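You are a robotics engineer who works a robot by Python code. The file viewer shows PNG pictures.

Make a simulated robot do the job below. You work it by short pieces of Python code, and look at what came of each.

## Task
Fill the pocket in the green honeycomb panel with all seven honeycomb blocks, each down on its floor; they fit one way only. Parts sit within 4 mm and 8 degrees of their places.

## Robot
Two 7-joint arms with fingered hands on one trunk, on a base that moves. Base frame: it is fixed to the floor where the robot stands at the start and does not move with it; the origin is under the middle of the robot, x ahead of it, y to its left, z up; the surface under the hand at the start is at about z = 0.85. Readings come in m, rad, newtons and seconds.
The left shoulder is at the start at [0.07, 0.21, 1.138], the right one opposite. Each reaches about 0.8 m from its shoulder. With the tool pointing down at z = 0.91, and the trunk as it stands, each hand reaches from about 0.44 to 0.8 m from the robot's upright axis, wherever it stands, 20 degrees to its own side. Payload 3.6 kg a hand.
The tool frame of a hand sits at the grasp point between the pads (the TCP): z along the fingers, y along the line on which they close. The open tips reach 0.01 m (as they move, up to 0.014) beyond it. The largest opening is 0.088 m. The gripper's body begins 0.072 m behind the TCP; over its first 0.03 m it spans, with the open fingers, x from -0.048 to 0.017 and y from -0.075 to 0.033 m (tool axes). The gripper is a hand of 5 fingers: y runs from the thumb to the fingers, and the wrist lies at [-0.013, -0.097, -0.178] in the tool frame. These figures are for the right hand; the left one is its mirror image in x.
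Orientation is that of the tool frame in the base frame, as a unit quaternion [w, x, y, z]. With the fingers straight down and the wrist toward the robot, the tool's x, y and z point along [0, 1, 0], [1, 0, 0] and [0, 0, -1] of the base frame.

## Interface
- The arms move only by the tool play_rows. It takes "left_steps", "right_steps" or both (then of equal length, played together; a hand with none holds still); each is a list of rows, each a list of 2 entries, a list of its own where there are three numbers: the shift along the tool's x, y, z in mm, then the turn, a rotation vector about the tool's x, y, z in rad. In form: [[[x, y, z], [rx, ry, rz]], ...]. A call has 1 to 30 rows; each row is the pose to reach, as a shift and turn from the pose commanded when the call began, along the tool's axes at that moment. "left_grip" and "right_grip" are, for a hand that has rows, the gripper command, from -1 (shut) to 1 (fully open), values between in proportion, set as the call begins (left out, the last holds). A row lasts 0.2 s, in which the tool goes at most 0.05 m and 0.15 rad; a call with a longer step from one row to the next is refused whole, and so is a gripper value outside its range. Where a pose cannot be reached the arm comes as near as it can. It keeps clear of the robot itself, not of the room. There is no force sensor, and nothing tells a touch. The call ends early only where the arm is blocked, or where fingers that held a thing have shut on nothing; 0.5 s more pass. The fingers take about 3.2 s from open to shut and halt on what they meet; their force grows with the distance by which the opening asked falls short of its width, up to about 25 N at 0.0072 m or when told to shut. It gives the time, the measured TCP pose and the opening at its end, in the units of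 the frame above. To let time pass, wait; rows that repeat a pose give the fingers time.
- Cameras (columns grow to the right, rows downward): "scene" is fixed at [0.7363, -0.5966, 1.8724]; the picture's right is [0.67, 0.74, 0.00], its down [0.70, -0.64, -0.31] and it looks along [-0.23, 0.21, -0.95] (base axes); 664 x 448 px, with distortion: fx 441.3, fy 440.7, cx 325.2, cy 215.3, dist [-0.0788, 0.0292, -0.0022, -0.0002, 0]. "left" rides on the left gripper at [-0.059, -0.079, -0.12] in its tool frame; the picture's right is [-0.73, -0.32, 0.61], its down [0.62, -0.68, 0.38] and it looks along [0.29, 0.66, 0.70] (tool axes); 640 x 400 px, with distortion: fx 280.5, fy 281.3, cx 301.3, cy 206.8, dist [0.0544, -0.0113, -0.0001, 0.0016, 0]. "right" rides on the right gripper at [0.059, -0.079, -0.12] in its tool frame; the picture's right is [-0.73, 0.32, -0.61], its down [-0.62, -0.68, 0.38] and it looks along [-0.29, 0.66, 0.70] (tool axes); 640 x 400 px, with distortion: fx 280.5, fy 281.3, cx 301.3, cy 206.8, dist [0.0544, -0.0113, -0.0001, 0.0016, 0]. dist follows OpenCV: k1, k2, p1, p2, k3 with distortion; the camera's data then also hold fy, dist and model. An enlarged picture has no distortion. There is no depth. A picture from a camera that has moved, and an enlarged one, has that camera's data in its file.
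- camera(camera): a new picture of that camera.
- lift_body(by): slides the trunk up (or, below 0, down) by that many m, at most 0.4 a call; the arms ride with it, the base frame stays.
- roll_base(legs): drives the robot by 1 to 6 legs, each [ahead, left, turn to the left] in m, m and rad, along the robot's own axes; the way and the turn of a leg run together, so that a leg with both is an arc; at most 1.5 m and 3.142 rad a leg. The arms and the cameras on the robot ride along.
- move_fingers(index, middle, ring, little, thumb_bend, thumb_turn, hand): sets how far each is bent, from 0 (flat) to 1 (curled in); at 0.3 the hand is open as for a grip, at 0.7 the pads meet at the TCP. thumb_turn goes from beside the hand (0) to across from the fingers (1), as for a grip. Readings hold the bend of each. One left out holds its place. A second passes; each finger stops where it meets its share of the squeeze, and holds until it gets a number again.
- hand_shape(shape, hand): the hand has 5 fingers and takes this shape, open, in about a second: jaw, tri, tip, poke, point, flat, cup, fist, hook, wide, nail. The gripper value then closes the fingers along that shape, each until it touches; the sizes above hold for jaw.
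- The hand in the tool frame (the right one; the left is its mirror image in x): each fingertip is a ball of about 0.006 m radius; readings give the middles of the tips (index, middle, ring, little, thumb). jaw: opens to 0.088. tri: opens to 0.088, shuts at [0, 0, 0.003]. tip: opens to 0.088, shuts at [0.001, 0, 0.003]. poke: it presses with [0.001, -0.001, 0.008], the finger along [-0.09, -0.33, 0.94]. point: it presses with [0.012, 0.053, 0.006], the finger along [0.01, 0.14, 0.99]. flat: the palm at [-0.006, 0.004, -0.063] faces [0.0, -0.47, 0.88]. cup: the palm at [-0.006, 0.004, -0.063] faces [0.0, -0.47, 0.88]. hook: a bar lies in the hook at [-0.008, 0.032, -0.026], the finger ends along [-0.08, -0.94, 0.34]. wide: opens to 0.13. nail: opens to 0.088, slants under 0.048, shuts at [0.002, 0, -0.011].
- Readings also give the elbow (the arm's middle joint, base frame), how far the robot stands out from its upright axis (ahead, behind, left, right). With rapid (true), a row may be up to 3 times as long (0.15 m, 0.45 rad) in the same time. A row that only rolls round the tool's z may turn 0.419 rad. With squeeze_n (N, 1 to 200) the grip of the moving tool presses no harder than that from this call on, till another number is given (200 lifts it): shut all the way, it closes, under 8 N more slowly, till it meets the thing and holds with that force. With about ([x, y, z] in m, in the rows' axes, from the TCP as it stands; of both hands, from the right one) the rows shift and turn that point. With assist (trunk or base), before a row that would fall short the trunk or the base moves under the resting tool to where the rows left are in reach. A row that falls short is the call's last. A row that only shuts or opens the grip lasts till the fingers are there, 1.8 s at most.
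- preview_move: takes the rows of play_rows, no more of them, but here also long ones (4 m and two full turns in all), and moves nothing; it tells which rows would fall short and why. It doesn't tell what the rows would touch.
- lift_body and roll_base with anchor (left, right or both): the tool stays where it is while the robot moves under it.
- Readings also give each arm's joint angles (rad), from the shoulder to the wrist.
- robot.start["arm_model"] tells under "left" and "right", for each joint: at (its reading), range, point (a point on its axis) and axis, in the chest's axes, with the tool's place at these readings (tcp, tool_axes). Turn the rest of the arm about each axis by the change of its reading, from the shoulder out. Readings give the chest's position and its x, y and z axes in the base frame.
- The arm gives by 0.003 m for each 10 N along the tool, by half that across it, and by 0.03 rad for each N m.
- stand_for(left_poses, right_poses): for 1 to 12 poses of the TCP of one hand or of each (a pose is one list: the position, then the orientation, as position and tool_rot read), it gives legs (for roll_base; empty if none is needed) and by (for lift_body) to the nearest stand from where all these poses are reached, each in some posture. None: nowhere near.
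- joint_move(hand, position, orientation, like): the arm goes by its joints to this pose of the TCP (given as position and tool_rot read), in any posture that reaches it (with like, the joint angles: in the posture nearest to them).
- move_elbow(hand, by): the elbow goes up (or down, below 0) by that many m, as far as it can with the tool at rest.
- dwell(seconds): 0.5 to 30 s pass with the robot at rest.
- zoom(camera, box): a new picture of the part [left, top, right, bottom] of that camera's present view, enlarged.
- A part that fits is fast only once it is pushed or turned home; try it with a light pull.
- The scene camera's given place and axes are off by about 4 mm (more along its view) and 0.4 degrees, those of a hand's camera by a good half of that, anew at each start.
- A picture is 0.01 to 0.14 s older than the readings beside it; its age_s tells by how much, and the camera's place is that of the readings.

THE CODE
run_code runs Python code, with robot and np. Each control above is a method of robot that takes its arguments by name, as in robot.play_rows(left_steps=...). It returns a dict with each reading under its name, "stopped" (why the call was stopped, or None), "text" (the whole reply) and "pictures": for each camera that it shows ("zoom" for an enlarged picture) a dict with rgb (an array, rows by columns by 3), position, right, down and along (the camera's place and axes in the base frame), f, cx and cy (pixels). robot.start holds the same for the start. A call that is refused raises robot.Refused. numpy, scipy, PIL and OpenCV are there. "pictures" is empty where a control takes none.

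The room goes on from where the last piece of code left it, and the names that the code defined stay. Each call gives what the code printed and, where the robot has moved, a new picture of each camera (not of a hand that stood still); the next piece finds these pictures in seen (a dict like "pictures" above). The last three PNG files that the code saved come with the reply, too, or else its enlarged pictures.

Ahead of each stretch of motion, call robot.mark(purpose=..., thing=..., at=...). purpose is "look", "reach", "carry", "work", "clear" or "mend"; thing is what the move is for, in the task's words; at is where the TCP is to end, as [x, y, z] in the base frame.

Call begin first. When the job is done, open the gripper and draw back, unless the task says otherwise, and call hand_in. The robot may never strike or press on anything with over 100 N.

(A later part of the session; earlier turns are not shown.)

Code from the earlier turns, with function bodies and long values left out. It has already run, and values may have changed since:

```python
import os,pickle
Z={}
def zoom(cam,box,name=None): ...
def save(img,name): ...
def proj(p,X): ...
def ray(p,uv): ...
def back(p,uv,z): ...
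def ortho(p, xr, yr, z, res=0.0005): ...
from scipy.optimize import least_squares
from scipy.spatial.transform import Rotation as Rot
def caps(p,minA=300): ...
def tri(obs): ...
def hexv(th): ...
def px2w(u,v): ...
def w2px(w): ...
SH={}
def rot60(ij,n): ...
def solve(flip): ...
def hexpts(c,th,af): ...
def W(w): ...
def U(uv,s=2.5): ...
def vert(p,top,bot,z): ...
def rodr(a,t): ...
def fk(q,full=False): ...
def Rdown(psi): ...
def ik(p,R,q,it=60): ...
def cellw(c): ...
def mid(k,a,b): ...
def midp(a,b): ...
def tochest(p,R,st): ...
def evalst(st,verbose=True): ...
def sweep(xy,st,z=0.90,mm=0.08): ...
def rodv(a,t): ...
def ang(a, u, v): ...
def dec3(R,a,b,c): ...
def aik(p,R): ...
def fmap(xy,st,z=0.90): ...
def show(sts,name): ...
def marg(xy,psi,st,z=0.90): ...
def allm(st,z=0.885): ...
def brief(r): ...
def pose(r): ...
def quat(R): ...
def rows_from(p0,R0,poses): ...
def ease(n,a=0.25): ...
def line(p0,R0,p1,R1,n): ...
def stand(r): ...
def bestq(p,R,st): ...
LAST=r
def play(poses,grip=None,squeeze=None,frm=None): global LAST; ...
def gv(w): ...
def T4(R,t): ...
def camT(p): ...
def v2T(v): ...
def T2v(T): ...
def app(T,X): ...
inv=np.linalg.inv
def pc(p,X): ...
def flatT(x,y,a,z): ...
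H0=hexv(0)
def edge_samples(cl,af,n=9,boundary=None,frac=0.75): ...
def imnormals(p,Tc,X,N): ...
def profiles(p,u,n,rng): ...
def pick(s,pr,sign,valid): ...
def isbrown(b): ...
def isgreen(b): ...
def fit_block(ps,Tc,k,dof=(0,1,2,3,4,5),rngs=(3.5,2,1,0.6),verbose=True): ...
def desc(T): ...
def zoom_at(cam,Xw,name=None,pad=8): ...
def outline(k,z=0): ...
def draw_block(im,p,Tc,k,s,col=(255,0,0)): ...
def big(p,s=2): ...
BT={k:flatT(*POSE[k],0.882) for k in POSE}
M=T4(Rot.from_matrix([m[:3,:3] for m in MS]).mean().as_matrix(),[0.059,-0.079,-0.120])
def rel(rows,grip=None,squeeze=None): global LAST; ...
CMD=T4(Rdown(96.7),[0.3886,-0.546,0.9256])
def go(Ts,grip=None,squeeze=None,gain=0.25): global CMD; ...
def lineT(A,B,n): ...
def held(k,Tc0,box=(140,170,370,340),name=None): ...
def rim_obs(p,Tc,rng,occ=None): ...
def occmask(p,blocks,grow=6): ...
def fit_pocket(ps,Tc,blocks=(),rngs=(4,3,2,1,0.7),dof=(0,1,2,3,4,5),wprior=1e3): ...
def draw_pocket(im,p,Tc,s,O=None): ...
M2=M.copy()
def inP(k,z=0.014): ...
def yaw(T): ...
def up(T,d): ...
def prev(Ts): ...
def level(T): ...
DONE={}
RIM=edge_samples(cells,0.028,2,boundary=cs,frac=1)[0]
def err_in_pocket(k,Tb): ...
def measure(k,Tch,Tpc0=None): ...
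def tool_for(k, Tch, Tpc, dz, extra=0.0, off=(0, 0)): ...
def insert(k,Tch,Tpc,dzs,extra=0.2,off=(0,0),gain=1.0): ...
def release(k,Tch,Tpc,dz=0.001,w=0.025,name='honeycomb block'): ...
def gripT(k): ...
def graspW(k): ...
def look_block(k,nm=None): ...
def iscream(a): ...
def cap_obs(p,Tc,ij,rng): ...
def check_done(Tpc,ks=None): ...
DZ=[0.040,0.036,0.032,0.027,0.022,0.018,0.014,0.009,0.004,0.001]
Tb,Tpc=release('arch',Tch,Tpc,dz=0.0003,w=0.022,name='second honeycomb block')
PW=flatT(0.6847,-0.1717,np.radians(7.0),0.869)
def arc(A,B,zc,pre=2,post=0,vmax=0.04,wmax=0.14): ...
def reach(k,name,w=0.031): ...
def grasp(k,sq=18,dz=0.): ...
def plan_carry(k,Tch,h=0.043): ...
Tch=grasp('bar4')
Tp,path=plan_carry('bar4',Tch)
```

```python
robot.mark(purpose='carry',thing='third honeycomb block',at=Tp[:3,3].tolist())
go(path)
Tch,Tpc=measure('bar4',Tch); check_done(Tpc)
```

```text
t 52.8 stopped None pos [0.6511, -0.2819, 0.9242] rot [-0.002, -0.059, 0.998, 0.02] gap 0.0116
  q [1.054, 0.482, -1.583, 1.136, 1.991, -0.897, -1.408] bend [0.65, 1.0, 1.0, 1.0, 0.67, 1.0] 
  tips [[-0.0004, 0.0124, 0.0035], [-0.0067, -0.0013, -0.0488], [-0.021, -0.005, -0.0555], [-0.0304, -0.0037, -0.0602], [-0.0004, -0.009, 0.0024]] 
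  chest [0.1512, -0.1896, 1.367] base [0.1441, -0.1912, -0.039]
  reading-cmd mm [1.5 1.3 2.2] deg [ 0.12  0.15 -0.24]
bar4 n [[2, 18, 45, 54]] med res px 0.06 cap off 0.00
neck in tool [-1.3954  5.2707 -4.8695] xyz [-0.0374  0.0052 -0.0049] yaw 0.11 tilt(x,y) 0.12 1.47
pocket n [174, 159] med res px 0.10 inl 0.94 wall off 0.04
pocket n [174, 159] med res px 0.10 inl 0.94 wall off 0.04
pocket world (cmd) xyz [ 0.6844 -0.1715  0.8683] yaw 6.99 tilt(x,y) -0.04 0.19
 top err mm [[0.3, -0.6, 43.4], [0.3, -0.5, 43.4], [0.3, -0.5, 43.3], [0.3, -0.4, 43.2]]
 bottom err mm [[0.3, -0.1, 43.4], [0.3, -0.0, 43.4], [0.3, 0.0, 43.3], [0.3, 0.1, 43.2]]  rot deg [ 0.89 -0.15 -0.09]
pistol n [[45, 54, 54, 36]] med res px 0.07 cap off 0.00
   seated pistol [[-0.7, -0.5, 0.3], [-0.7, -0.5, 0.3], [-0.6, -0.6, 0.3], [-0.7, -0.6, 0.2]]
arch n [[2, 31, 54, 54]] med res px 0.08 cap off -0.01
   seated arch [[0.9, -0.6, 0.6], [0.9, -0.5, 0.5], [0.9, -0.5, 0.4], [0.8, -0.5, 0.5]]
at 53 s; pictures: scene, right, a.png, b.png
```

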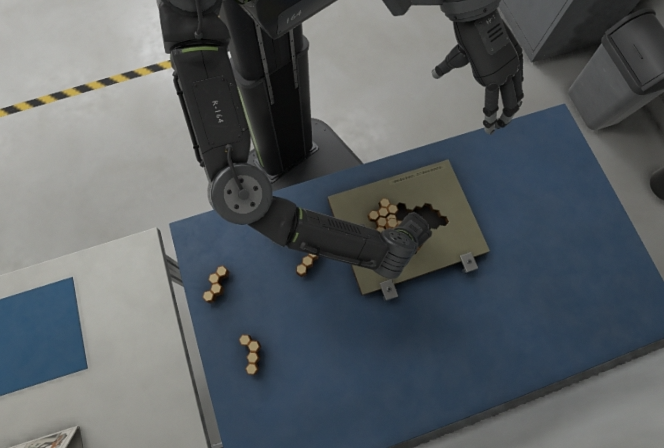

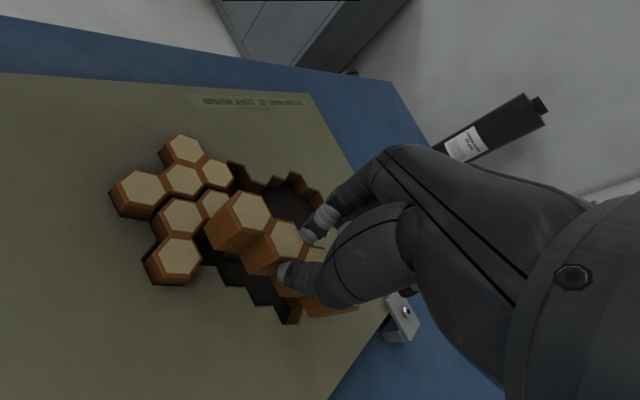

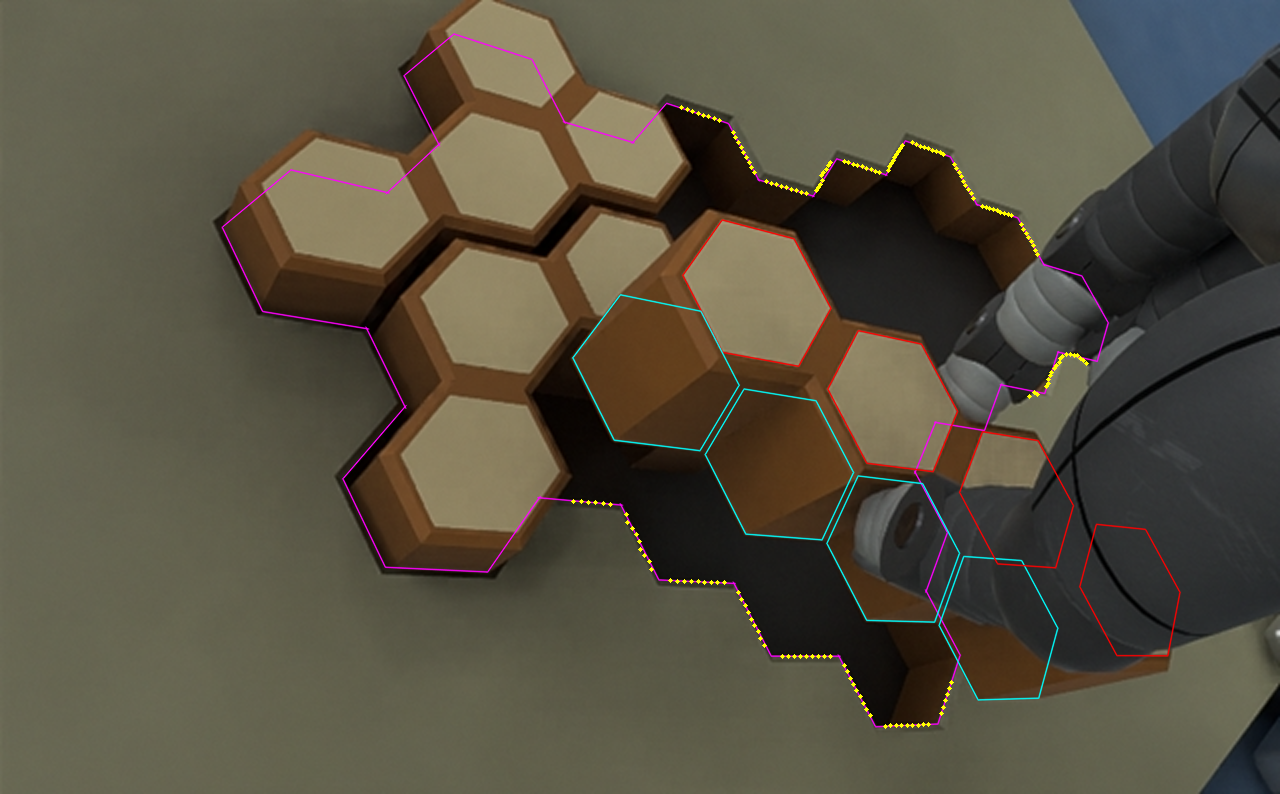

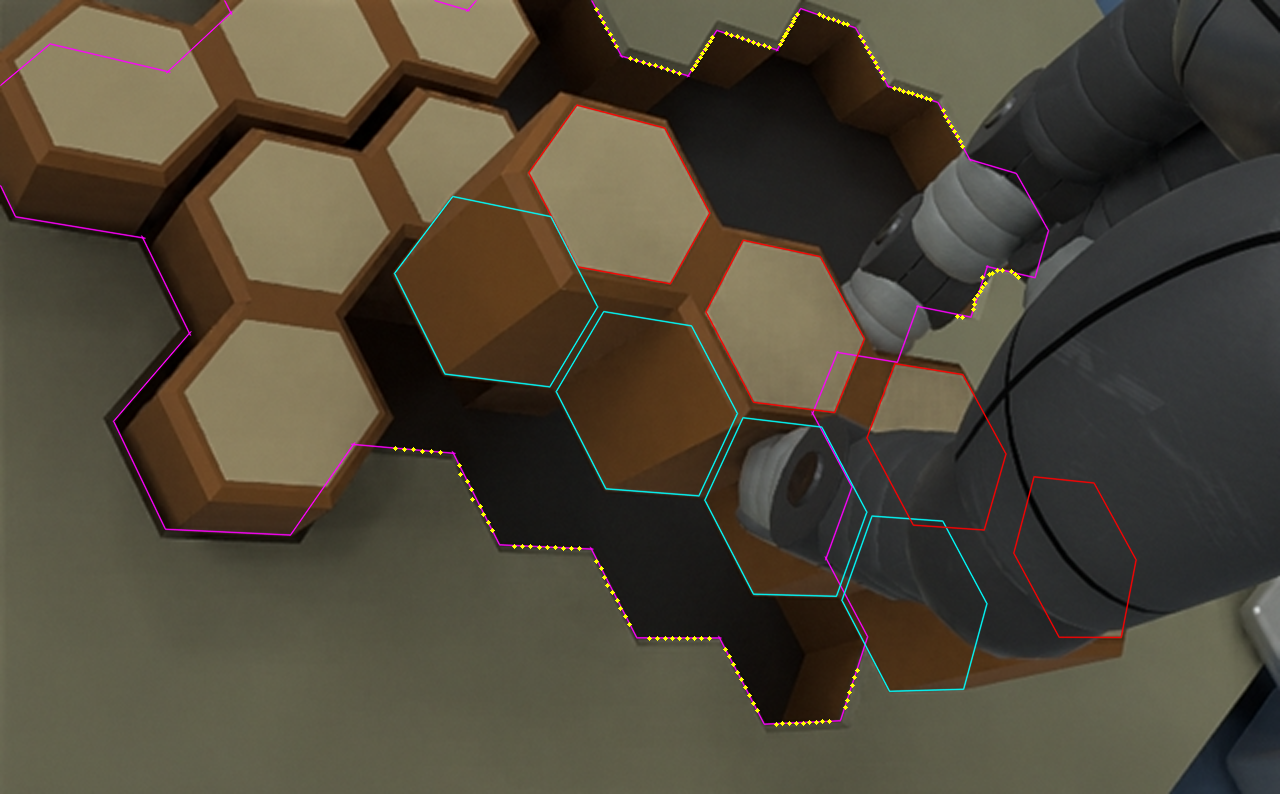

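```python
Tch,Tpc=insert('bar4',Tch,Tpc,DZ,extra=0,off=(0.0004,-0.0003)); os.remove('a.png')
```

```text
t 55.4 stopped None pos [0.6504, -0.2813, 0.8829] rot [-0.001, -0.059, 0.998, 0.012] gap 0.0116
  q [0.995, 0.396, -1.593, 0.963, 2.026, -0.883, -1.529] bend [0.65, 1.0, 1.0, 1.0, 0.67, 1.0] 
  tips [[-0.0004, 0.0124, 0.0035], [-0.0067, -0.0013, -0.0488], [-0.021, -0.005, -0.0555], [-0.0304, -0.0037, -0.0602], [-0.0004, -0.009, 0.0024]] 
  chest [0.1511, -0.1895, 1.3671] base [0.1441, -0.1912, -0.039]
  reading-cmd mm [0.7 1.9 3.2] deg [ 0.11 -0.06 -0.34]
bar4 n [[2, 19, 45, 54]] med res px 0.08 cap off -0.01
neck in tool [-1.3932  5.2806 -4.9669] xyz [-0.0374  0.0052 -0.0049] yaw 0.15 tilt(x,y) -0.19 1.22
pocket n [99, 20] med res px 0.17 inl 0.97 wall off 0.15
pocket n [97, 20] med res px 0.17 inl 0.97 wall off 0.15
pocket world (cmd) xyz [ 0.6843 -0.1718  0.8684] yaw 6.62 tilt(x,y) -0.22 0.39
 top err mm [[1.3, -0.2, 0.5], [1.3, -0.3, 0.7], [1.3, -0.5, 0.9], [1.3, -0.6, 1.1]]
 bottom err mm [[1.0, 0.1, 0.5], [1.0, -0.1, 0.7], [1.0, -0.2, 0.9], [1.0, -0.4, 1.1]]  rot deg [0.47 0.47 0.33]
at 55 s; pictures: scene, right, b.png
```

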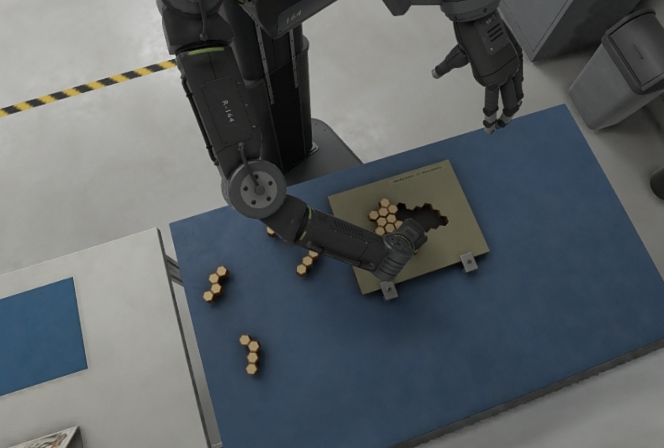

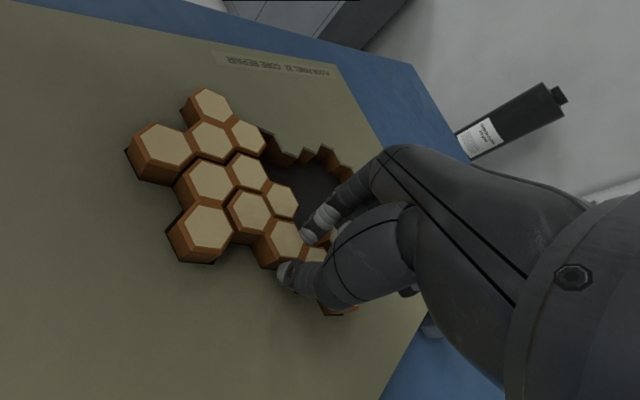

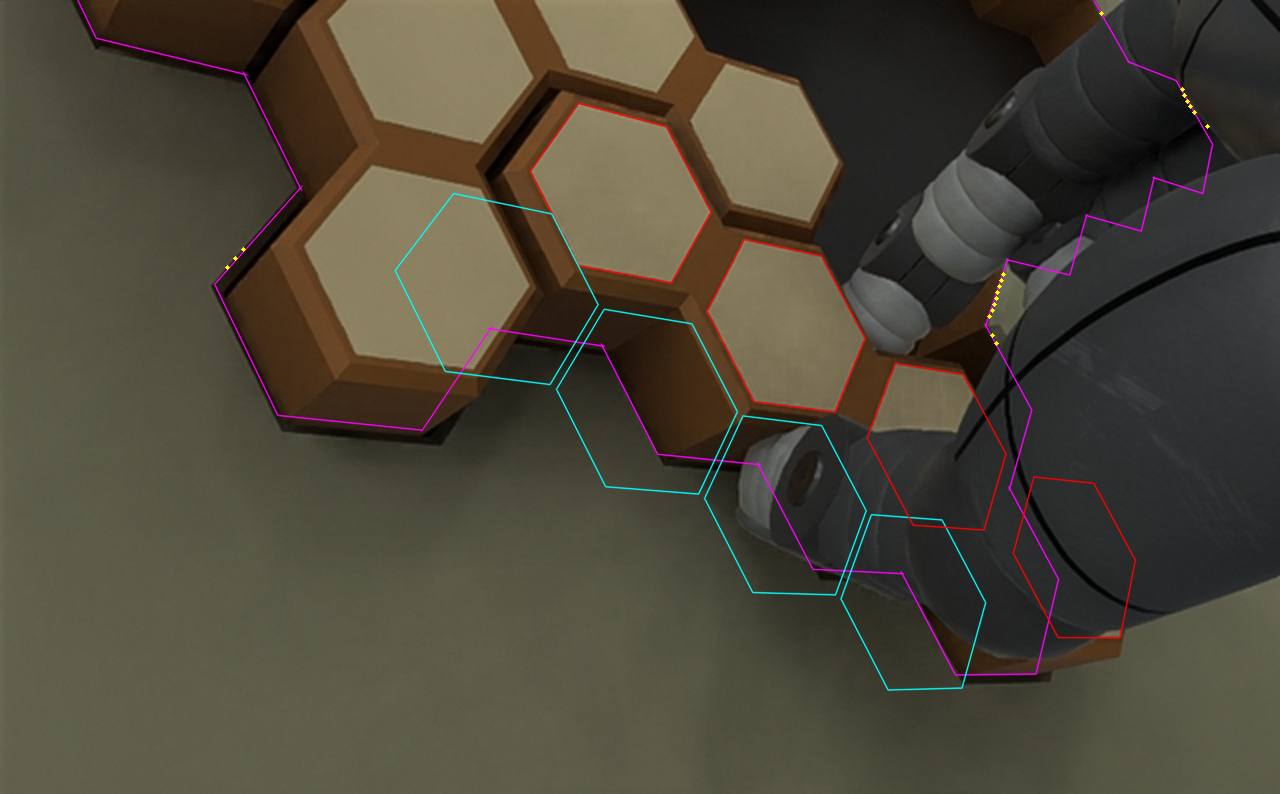

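```python
Tb,Tpc=release('bar4',Tch,Tpc,dz=0.0003,w=0.022,name='third honeycomb block'); os.remove('b.png'); check_done(Tpc)
```

```text
t 56.6 stopped None pos [0.6506, -0.2812, 0.8824] rot [-0.001, -0.059, 0.998, 0.012] gap 0.0228
  q [0.993, 0.394, -1.593, 0.96, 2.026, -0.883, -1.531] bend [0.61, 1.0, 1.0, 1.0, 0.6, 1.0] 
  tips [[-0.0002, 0.0164, 0.0037], [-0.0067, -0.0013, -0.0488], [-0.021, -0.005, -0.0555], [-0.0304, -0.0037, -0.0602], [0.0002, -0.0149, 0.0022]] 
  chest [0.1511, -0.1892, 1.3671] base [0.1441, -0.1912, -0.039]
  reading-cmd mm [0.9 2.  3. ] deg [ 0.11 -0.06 -0.34]
bar4 n [[0, 26, 45, 54]] med res px 0.10 cap off 0.01
neck in tool [-0.9089  5.7537 -4.2347] xyz [-0.0369  0.0055 -0.0045] yaw 0.37 tilt(x,y) 0.44 0.92
pocket n [98, 20] med res px 0.17 inl 0.93 wall off 0.16
pocket n [97, 15] med res px 0.10 inl 0.99 wall off -0.00
pocket world (cmd) xyz [ 0.6836 -0.1709  0.8678] yaw 7.49 tilt(x,y) 0.63 0.27
 top err mm [[-0.4, -0.6, 0.6], [-0.4, -0.3, 0.2], [-0.4, 0.0, -0.2], [-0.4, 0.3, -0.6]]
 bottom err mm [[0.2, -0.3, 0.7], [0.2, -0.0, 0.2], [0.2, 0.3, -0.2], [0.2, 0.6, -0.6]]  rot deg [ 0.55 -0.99 -0.77]
pistol n [[42, 54, 45, 36]] med res px 0.09 cap off -0.01
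   seated pistol [[-1.1, -0.3, -0.1], [-1.2, -0.3, -0.1], [-1.2, -0.2, -0.1], [-1.1, -0.2, -0.2]]
arch n [[45, 54, 54, 54]] med res px 0.11 cap off 0.01
   seated arch [[-1.8, 0.2, 0.2], [-1.8, -0.0, 0.1], [-1.6, -0.1, -0.0], [-1.4, -0.0, 0.1]]
bar4 n [[0, 25, 45, 54]] med res px 0.11 cap off 0.03
   seated bar4 [[-0.5, -0.6, 0.8], [-0.4, -0.3, 0.3], [-0.4, 0.0, -0.1], [-0.4, 0.3, -0.5]]
at 57 s; pictures: scene, right, a.png
```

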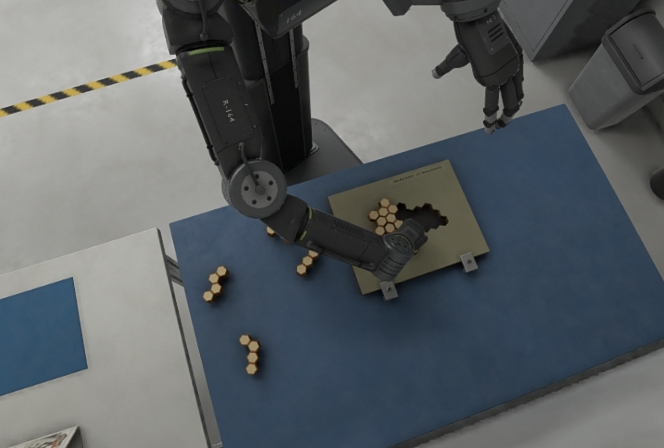

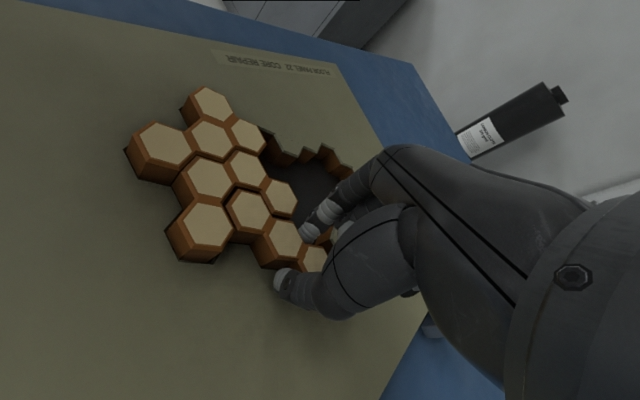

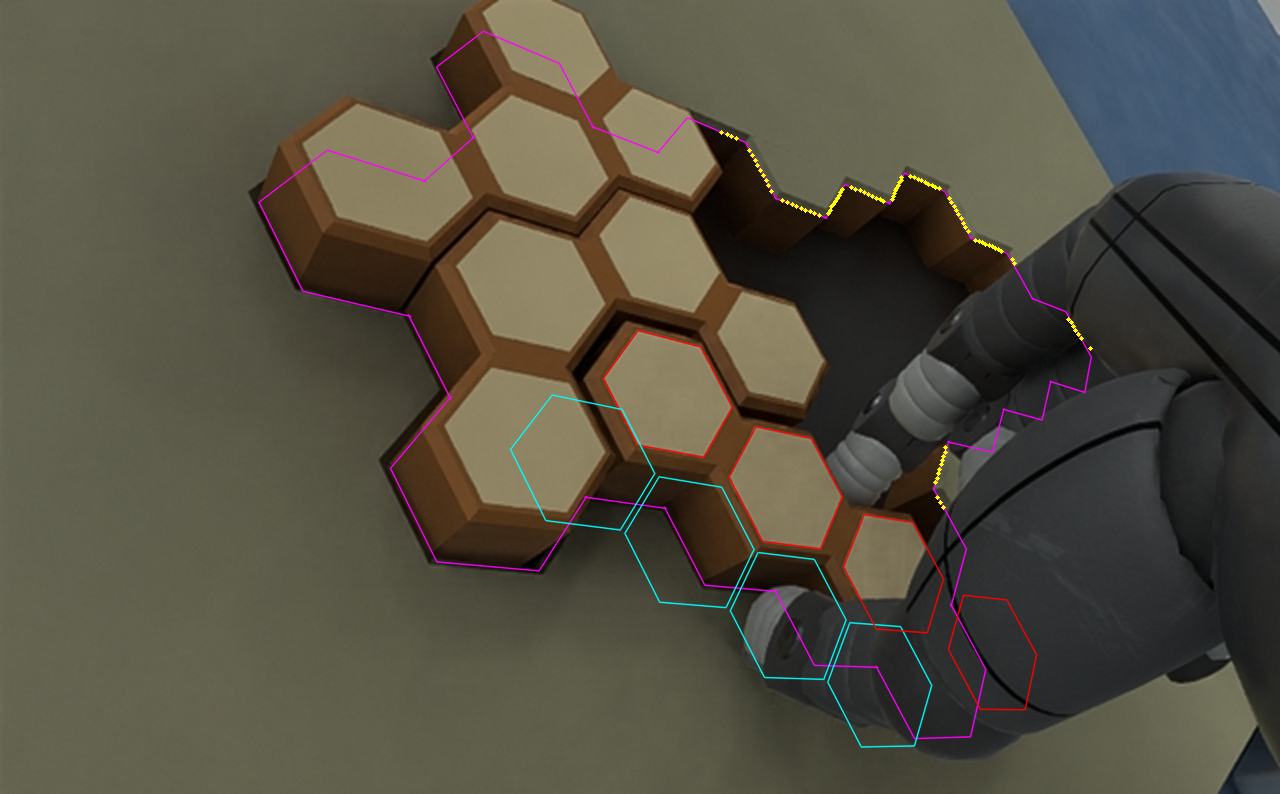

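```python
GP=np.array([-0.001,0.0038,-0.0043])
for k in ('bar3','worm','wave','prop'): BT[k][:3,3]+=[0.0004,-0.0007,-0.0008]
reach('bar3','fourth honeycomb block')
for k in DONE: DONE[k]=inP(k)
def overview(cam='scene',box=(358,190,458,260),show=True):
    q=zoom(cam,box); T0=TOV[cam]
    T,O=fit_pocket(q,T0,[(j,T0@Tj) for j,Tj in DONE.items()],rngs=(3,2,1,0.7),dof=(0,1,5)) if cam!='scene' else (T0,None)
    im=big(q)
    for j in DONE:
        Tb,_=fit_block(q,T@inP(j),j,dof=(0,1,5),rngs=(3,2,1,0.6),verbose=False)
        X=np.c_[SH[j]@H0,np.zeros(len(SH[j]))]; print('  ',cam,j,len(_[0][1]),np.round((app(inv(T)@Tb,X)-app(inP(j),X))[:,:2]*1000,1).tolist())
        if cam=='scene' and len(_[0][1])>60: DONE[j]=inv(T)@Tb
    draw_pocket(im,q,T,2)
    if show: save(im,cam+'.png')
    return q,T
TOV={}
for cam,nm in (('scene','s_pocket'),('left','l2_p')): TOV[cam]=fit_pocket(Z[nm],inv(camT(Z[nm]))@PW,rngs=(6,4,2,1,0.7))[0]
overview('scene'); overview('left',(400,280,550,385));
```

```text
every row is in reach
t 60.7 stopped None pos [0.546, -0.4907, 0.8798] rot [-0.001, 0.619, 0.785, 0.001] gap 0.031
  q [0.515, 1.148, -1.367, 1.817, 0.175, -0.508, 1.126] bend [0.55, 0.93, 0.95, 0.97, 0.56, 1.0] 
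  tips [[0.0005, 0.0218, 0.0037], [-0.0075, -0.0027, -0.0397], [-0.0214, -0.0063, -0.0468], [-0.0295, -0.007, -0.0521], [0.0, -0.0218, 0.0018]] 
  chest [0.1501, -0.1903, 1.3677] base [0.1441, -0.1912, -0.039]
  reading-cmd mm [-1.   1.7  2.9] deg [0.16 0.02 0.09]
bar3 n [[45, 46, 25]] med res px 0.08 cap off -0.01
world xyz [ 0.5404 -0.4581  0.8793] yaw -76.67 tilt(x,y) -0.49 0.03 | prior xyz [ 0.5397 -0.4571  0.8802] yaw -76.61 tilt(x,y) 0.00 0.00
to grasp (tool) [-1.1  0.4  0.9  0.  -0.   0.1]
pocket n [414] med res px 0.06 inl 1.00 wall off -0.02
pocket n [414] med res px 0.07 inl 1.00 wall off -0.08
   scene pistol 216 [[-0.8, -0.3], [-0.8, -0.4], [-0.7, -0.4], [-0.8, -0.4]]
   scene arch 216 [[-1.3, 0.3], [-1.3, -0.0], [-1.0, -0.2], [-0.7, -0.0]]
   scene bar4 216 [[0.2, -0.5], [0.2, -0.4], [0.2, -0.3], [0.2, -0.2]]
pocket n [197] med res px 0.07 inl 0.99 wall off -0.06
   left pistol 216 [[-0.8, -0.4], [-0.8, -0.4], [-0.7, -0.5], [-0.8, -0.5]]
   left arch 216 [[-1.3, 0.2], [-1.3, -0.1], [-1.0, -0.3], [-0.7, -0.1]]
   left bar4 216 [[0.2, -0.6], [0.2, -0.5], [0.2, -0.4], [0.2, -0.3]]
at 61 s; pictures: scene, right, a.png, scene.png, left.png
```

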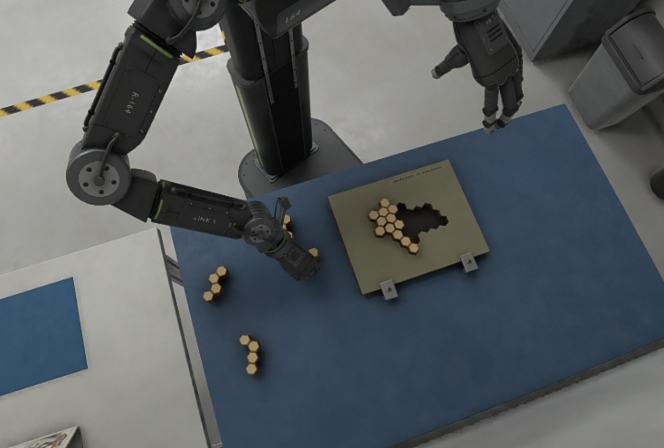

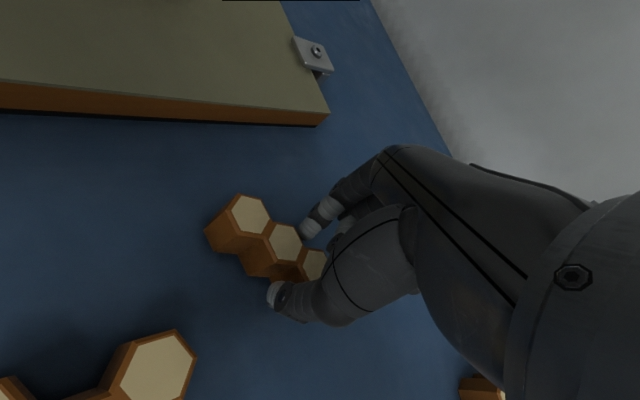

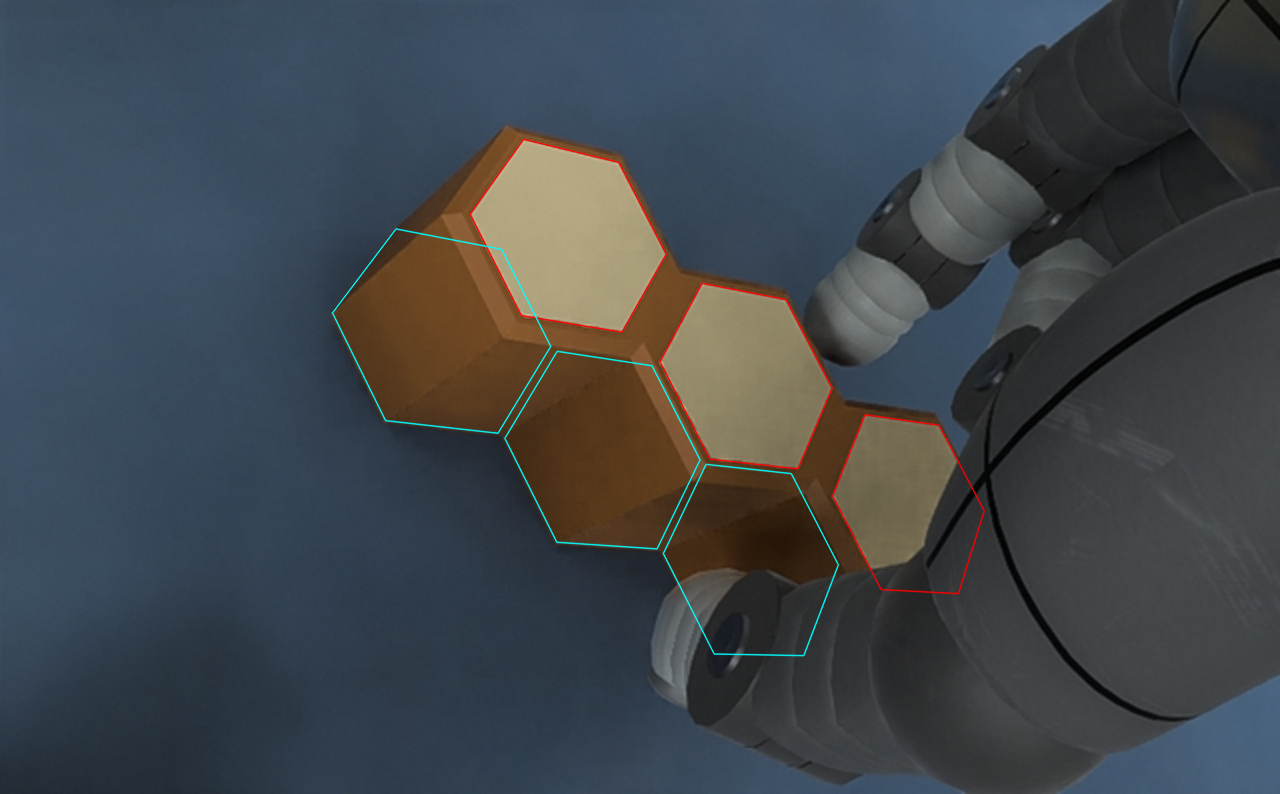

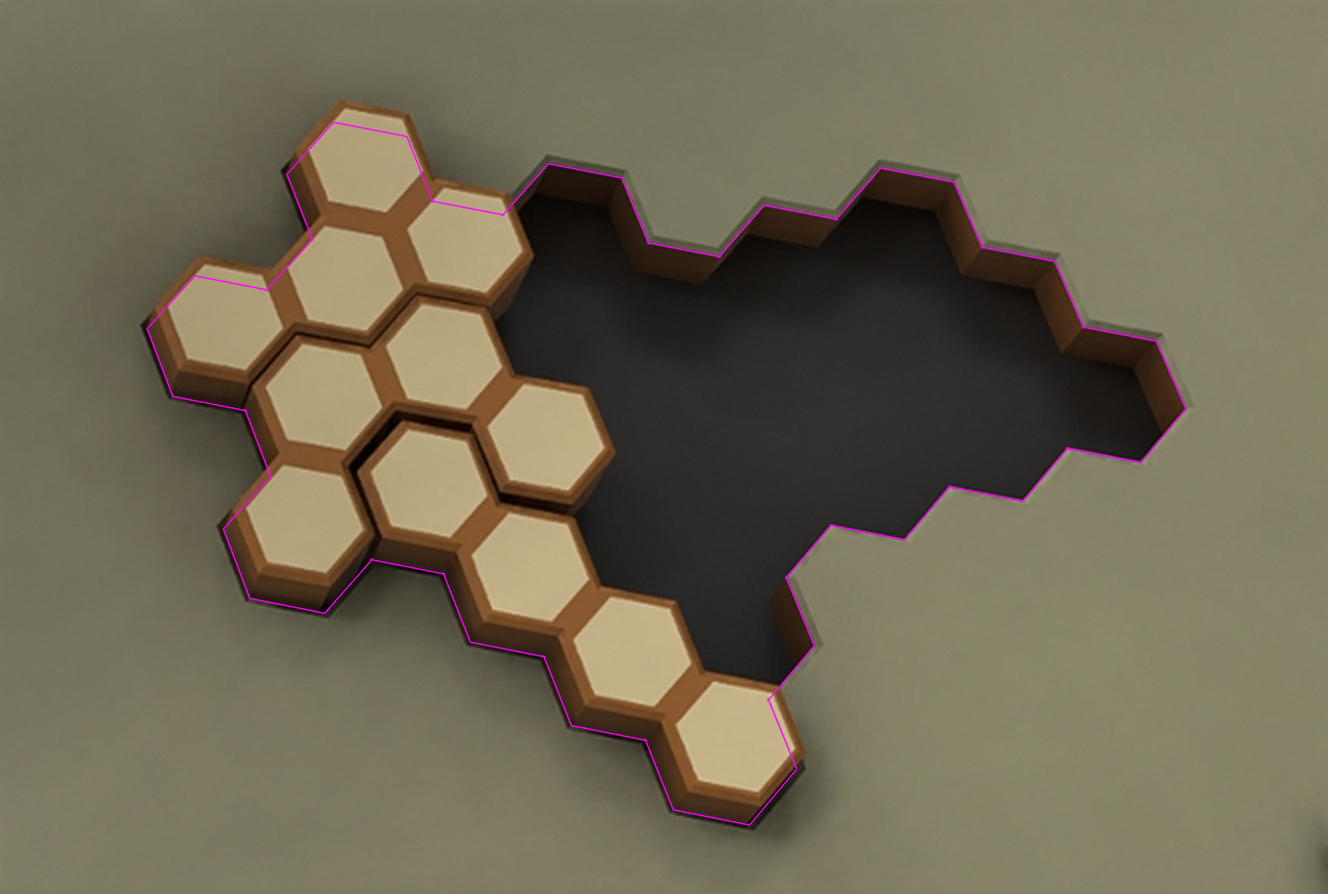

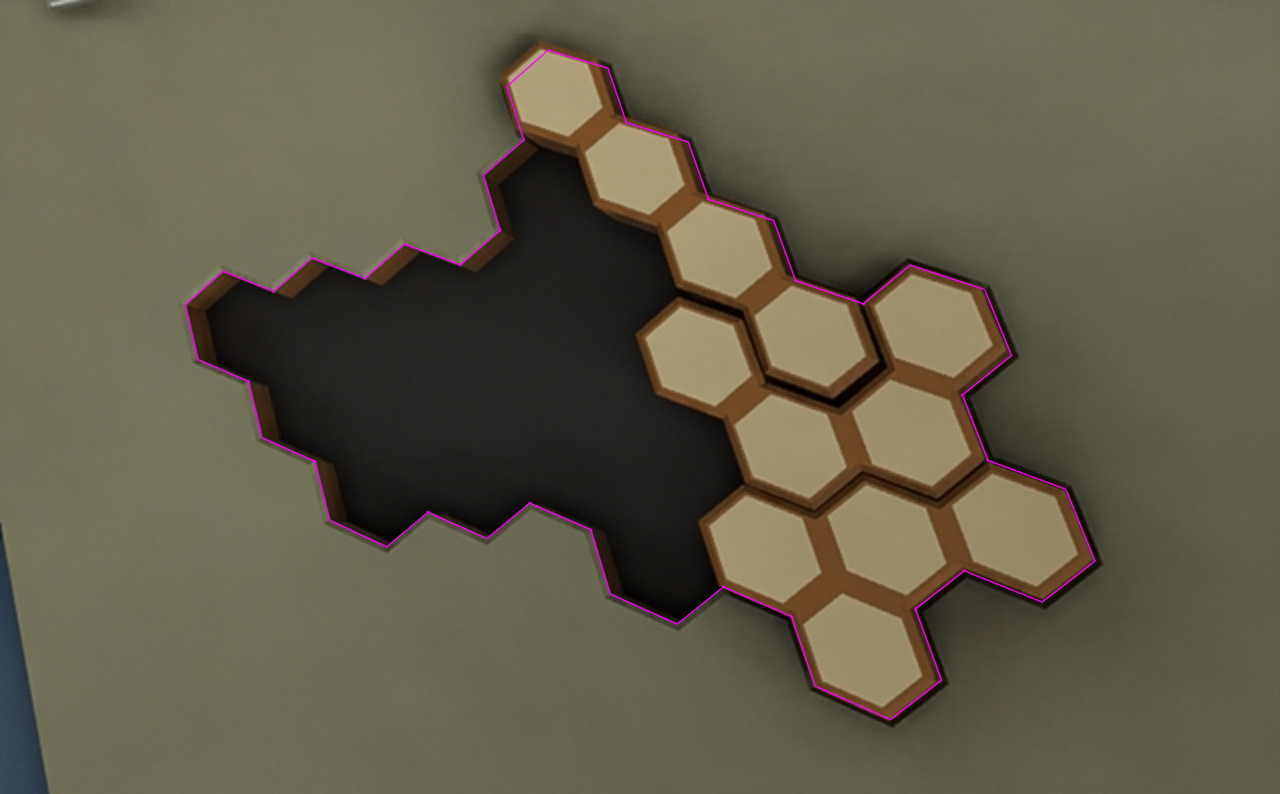

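```python
def fit_pocket2(ps,Tc,heldb,rngs=(3,2,1,0.7)):
    for it,rm in enumerate(rngs):
        O=[]
        for p in ps:
            dist=app(Tc,[[-0.06,-0.06,0]])[0,2]; rg=max(2,rm*1e-3*p['f']/dist)
            oh=occmask(p,heldb); oa=oh|occmask(p,[(j,Tc@T) for j,T in DONE.items()])
            X,N,u,n,I=rim_obs(p,Tc,rg,oa); Xs=[X];us=[u];ns=[n]
            for j,T in DONE.items():
                if j in [h[0] for h in heldb]: continue
                X,N,u,n,I=cap_obs(p,Tc@T,SH[j],rg); ui=np.round(u).astype(int); ok=~oh[ui[:,1],ui[:,0]]
                Xs.append(app(T,X[ok]));us.append(u[ok]);ns.append(n[ok])
            O.append((p,np.concatenate(Xs),None,np.concatenate(us),np.concatenate(ns)))
        df=[0,1,2,5] if it==0 else list(range(6))
        def f(x):
            v=np.zeros(6); v[df]=x; T=Tc@v2T(v)
            return np.concatenate([((pc(p,app(T,X))-u)*n).sum(1) for p,X,N,u,n in O])
        r=least_squares(f,np.zeros(len(df)),loss='soft_l1' if it<2 else 'cauchy',f_scale=1.0 if it<2 else 0.5,x_scale=1e-3)
        v=np.zeros(6); v[df]=r.x; Tc=Tc@v2T(v)
    print('pocket n',[len(o[1]) for o in O],'med res px %.2f'%np.median(np.abs(r.fun)),'inl %.2f'%np.mean(np.abs(r.fun)<1))
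    return Tc,O
def measure(k,Tch,Tpc0=None):
    p,Tch=held(k,Tch)
    q=zoom_at('right',np.r_[app(PW,RIM),app(PW,RIM+[0,0,0.014])],pad=10)
    T0=inv(CMD@M2)@PW if Tpc0 is None else Tpc0
    Tpc,O=fit_pocket2([q,p],T0,[(k,Tch)])
    print('pocket world (cmd)',desc(CMD@M2@Tpc))
    err_in_pocket(k,inv(Tpc)@Tch)
    im=big(q); draw_pocket(im,q,Tpc,2,O[0]); draw_block(im,q,Tch,k,2); save(im,'a.png')
    return Tch,Tpc
def ok_grip(k,Tch):
    v=T2v(inv(gripT(k))@M@Tch); return 0.008<LAST['right_finger_gap']<0.016 and np.linalg.norm(v[3:])<0.1 and np.linalg.norm(v[:3])<0.006
Tch=grasp('bar3'); Tp,path=plan_carry('bar3',Tch,h=0.030)
print([np.round(T[:3,3],3).tolist() for T in path[-6:]],ok_grip('bar3',Tch))
```

```text
t 62.0 stopped None pos [0.5463, -0.4917, 0.8777] rot [-0.001, 0.619, 0.785, 0.001] gap 0.0119
  q [0.517, 1.145, -1.368, 1.81, 0.178, -0.503, 1.122] bend [0.67, 0.95, 0.97, 0.98, 0.63, 1.0] 
  tips [[0.0009, 0.0091, 0.0034], [-0.0069, -0.0033, -0.042], [-0.0212, -0.0057, -0.0479], [-0.031, -0.0068, -0.0547], [0.0016, -0.013, 0.0018]] 
  chest [0.1503, -0.1904, 1.3676] base [0.1441, -0.1912, -0.039]
  reading-cmd mm [-1.4  1.7  1.7] deg [0.16 0.02 0.16]
bar3 n [[45, 45, 18]] med res px 0.08 cap off -0.01
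neck in tool [-0.6795  1.5363 -5.5779] xyz [ 0.0353  0.0008 -0.005 ] yaw 178.86 tilt(x,y) 0.95 -0.61
16 95.85561852356827
every row is in reach
[[0.628, -0.288, 0.935], [0.639, -0.259, 0.935], [0.65, -0.23, 0.931], [0.662, -0.201, 0.922], [0.67, -0.18, 0.913], [0.673, -0.172, 0.908]] True
at 62 s; pictures: scene, right, a.png
```

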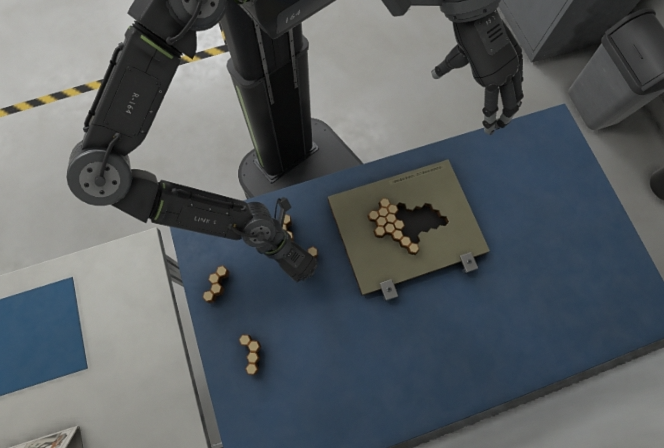

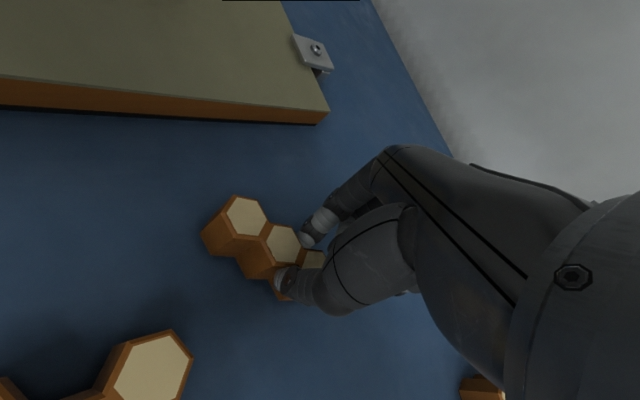

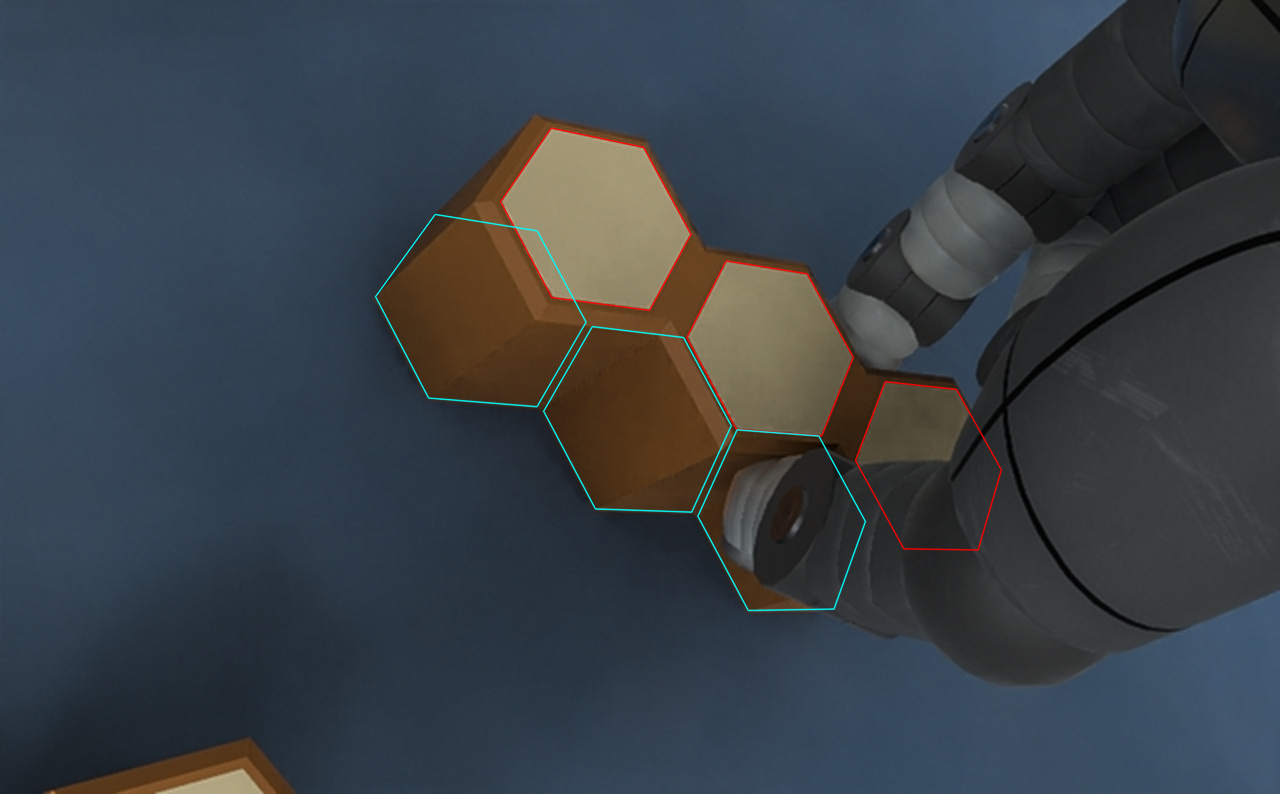

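```python
robot.mark(purpose='carry',thing='fourth honeycomb block',at=Tp[:3,3].tolist())
go(path)
Tch,Tpc=measure('bar3',Tch)
```

```text
t 65.8 stopped None pos [0.6773, -0.1715, 0.9106] rot [-0.007, -0.048, 0.999, -0.003] gap 0.0093
  q [1.038, 0.084, -1.539, 0.733, 1.897, -0.925, -1.346] bend [0.66, 1.0, 1.0, 1.0, 0.64, 1.0] 
  tips [[0.0009, 0.0091, 0.0034], [-0.0067, -0.0017, -0.0487], [-0.0203, -0.0038, -0.0548], [-0.0311, -0.005, -0.0604], [0.0009, -0.011, 0.002]] 
  chest [0.1498, -0.1884, 1.3674] base [0.1441, -0.1912, -0.039]
  reading-cmd mm [4.4 0.4 2.2] deg [ 0.32 -0.11 -0.35]
bar3 n [[45, 45, 18]] med res px 0.07 cap off 0.01
neck in tool [-0.51    2.9987 -5.4969] xyz [ 0.0355  0.0043 -0.0046] yaw -177.93 tilt(x,y) 1.41 2.78
pocket n [213, 65] med res px 0.11 inl 0.99
pocket world (cmd) xyz [ 0.6815 -0.1705  0.8683] yaw 7.10 tilt(x,y) 0.18 0.21
 top err mm [[2.8, 1.8, 30.1], [2.8, 0.4, 30.4], [2.7, -1.0, 30.8]]
 bottom err mm [[3.2, 0.0, 30.2], [3.1, -1.4, 30.5], [3.1, -2.8, 30.8]]  rot deg [-3.19 -0.68 -3.33]
at 66 s; pictures: scene, right, a.png
```

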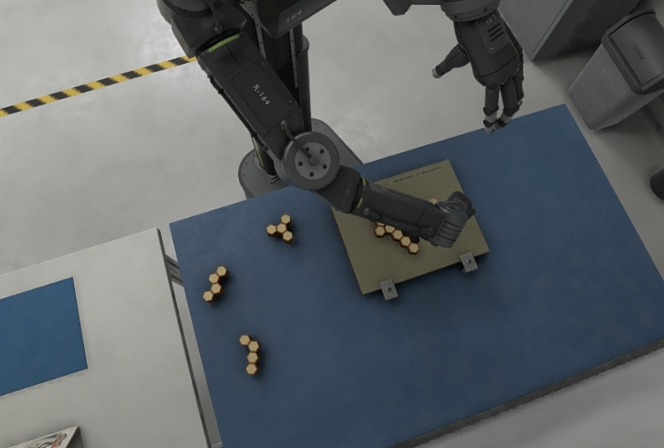

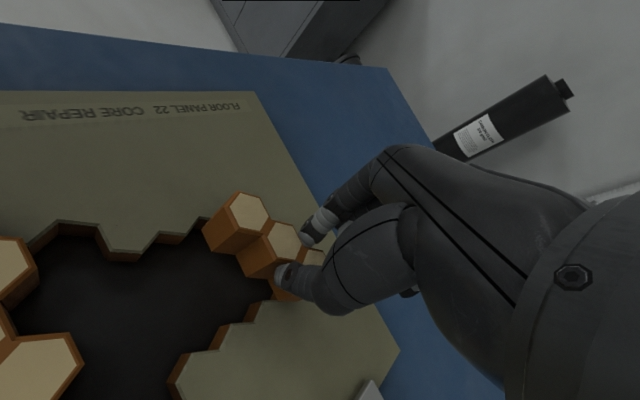

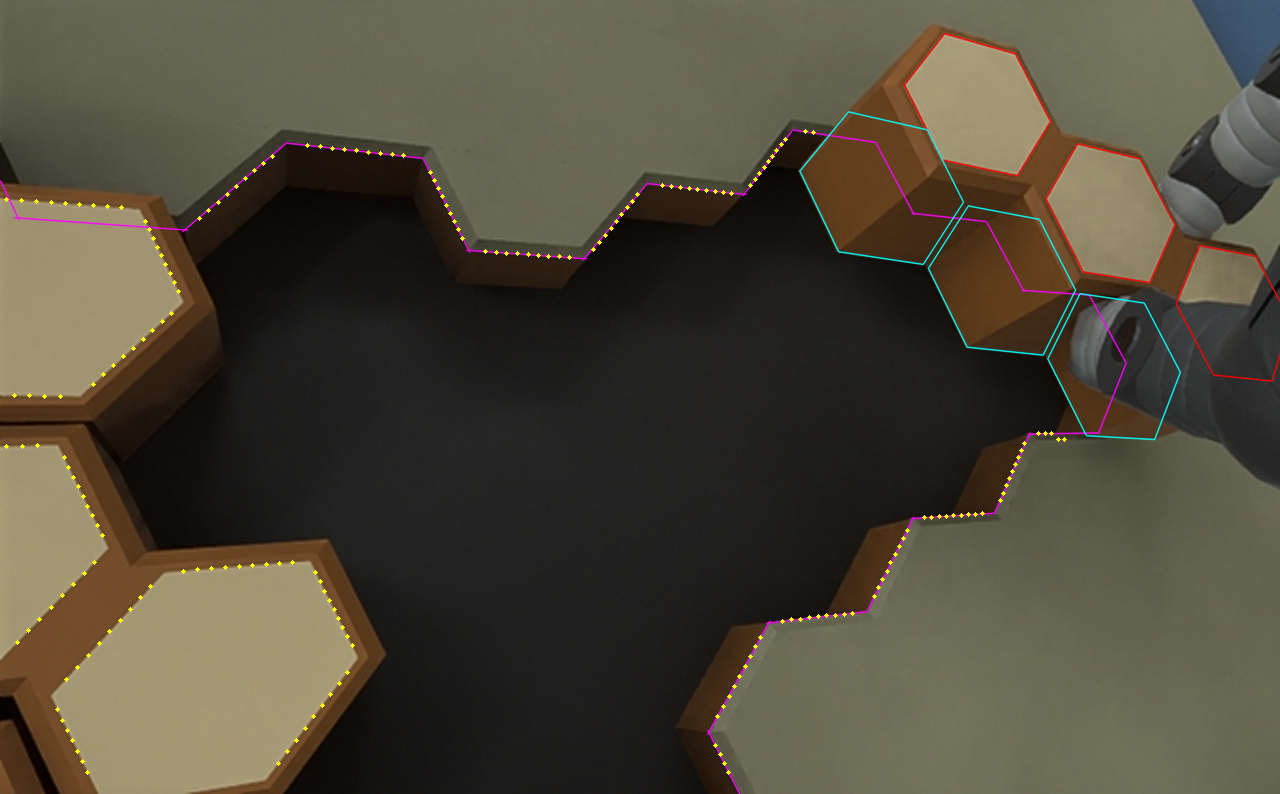

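```python
def align(k,Tch,Tpc,dz,extra=0.,off=(0,0)):
    T1=tool_for(k,Tch,Tpc,dz,extra,off); T2=tool_for(k,Tch,Tpc,0.0,extra,off)
    assert prev(lineT(CMD,T1,3)+lineT(T1,T2,4))
    Pw=CMD@M2@Tpc
    go(lineT(CMD,T1,3))
    return measure(k,Tch,inv(CMD@M2)@Pw)
Tch,Tpc=align('bar3',Tch,Tpc,0.0215)
```

```text
every row is in reach
t 67.3 stopped None pos [0.6722, -0.1719, 0.902] rot [-0.016, -0.076, 0.997, 0.019] gap 0.0086
  q [1.007, 0.037, -1.485, 0.609, 1.946, -0.997, -1.508] bend [0.66, 1.0, 1.0, 1.0, 0.64, 1.0] 
  tips [[0.0009, 0.0091, 0.0034], [-0.0067, -0.0017, -0.0487], [-0.0203, -0.0038, -0.0548], [-0.0311, -0.005, -0.0604], [0.0007, -0.0118, 0.0024]] 
  chest [0.15, -0.1881, 1.3674] base [0.1441, -0.1912, -0.039]
  reading-cmd mm [ 2.2 -0.1  2.7] deg [-0.29 -0.01 -0.48]
bar3 n [[45, 45, 18]] med res px 0.07 cap off 0.01
neck in tool [-0.5687  2.9456 -5.4854] xyz [ 0.0354  0.0031 -0.0046] yaw -179.76 tilt(x,y) 1.42 2.72
pocket n [220, 56] med res px 0.13 inl 0.98
pocket world (cmd) xyz [ 0.6835 -0.1703  0.8684] yaw 7.10 tilt(x,y) 0.18 -0.31
 top err mm [[-1.9, -0.8, 21.4], [-1.9, -0.1, 21.4], [-1.9, 0.7, 21.4]]
 bottom err mm [[-1.9, -1.1, 21.4], [-1.9, -0.3, 21.4], [-1.9, 0.4, 21.4]]  rot deg [-0.47  0.06  1.83]
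at 67 s; pictures: scene, right, a.png
```

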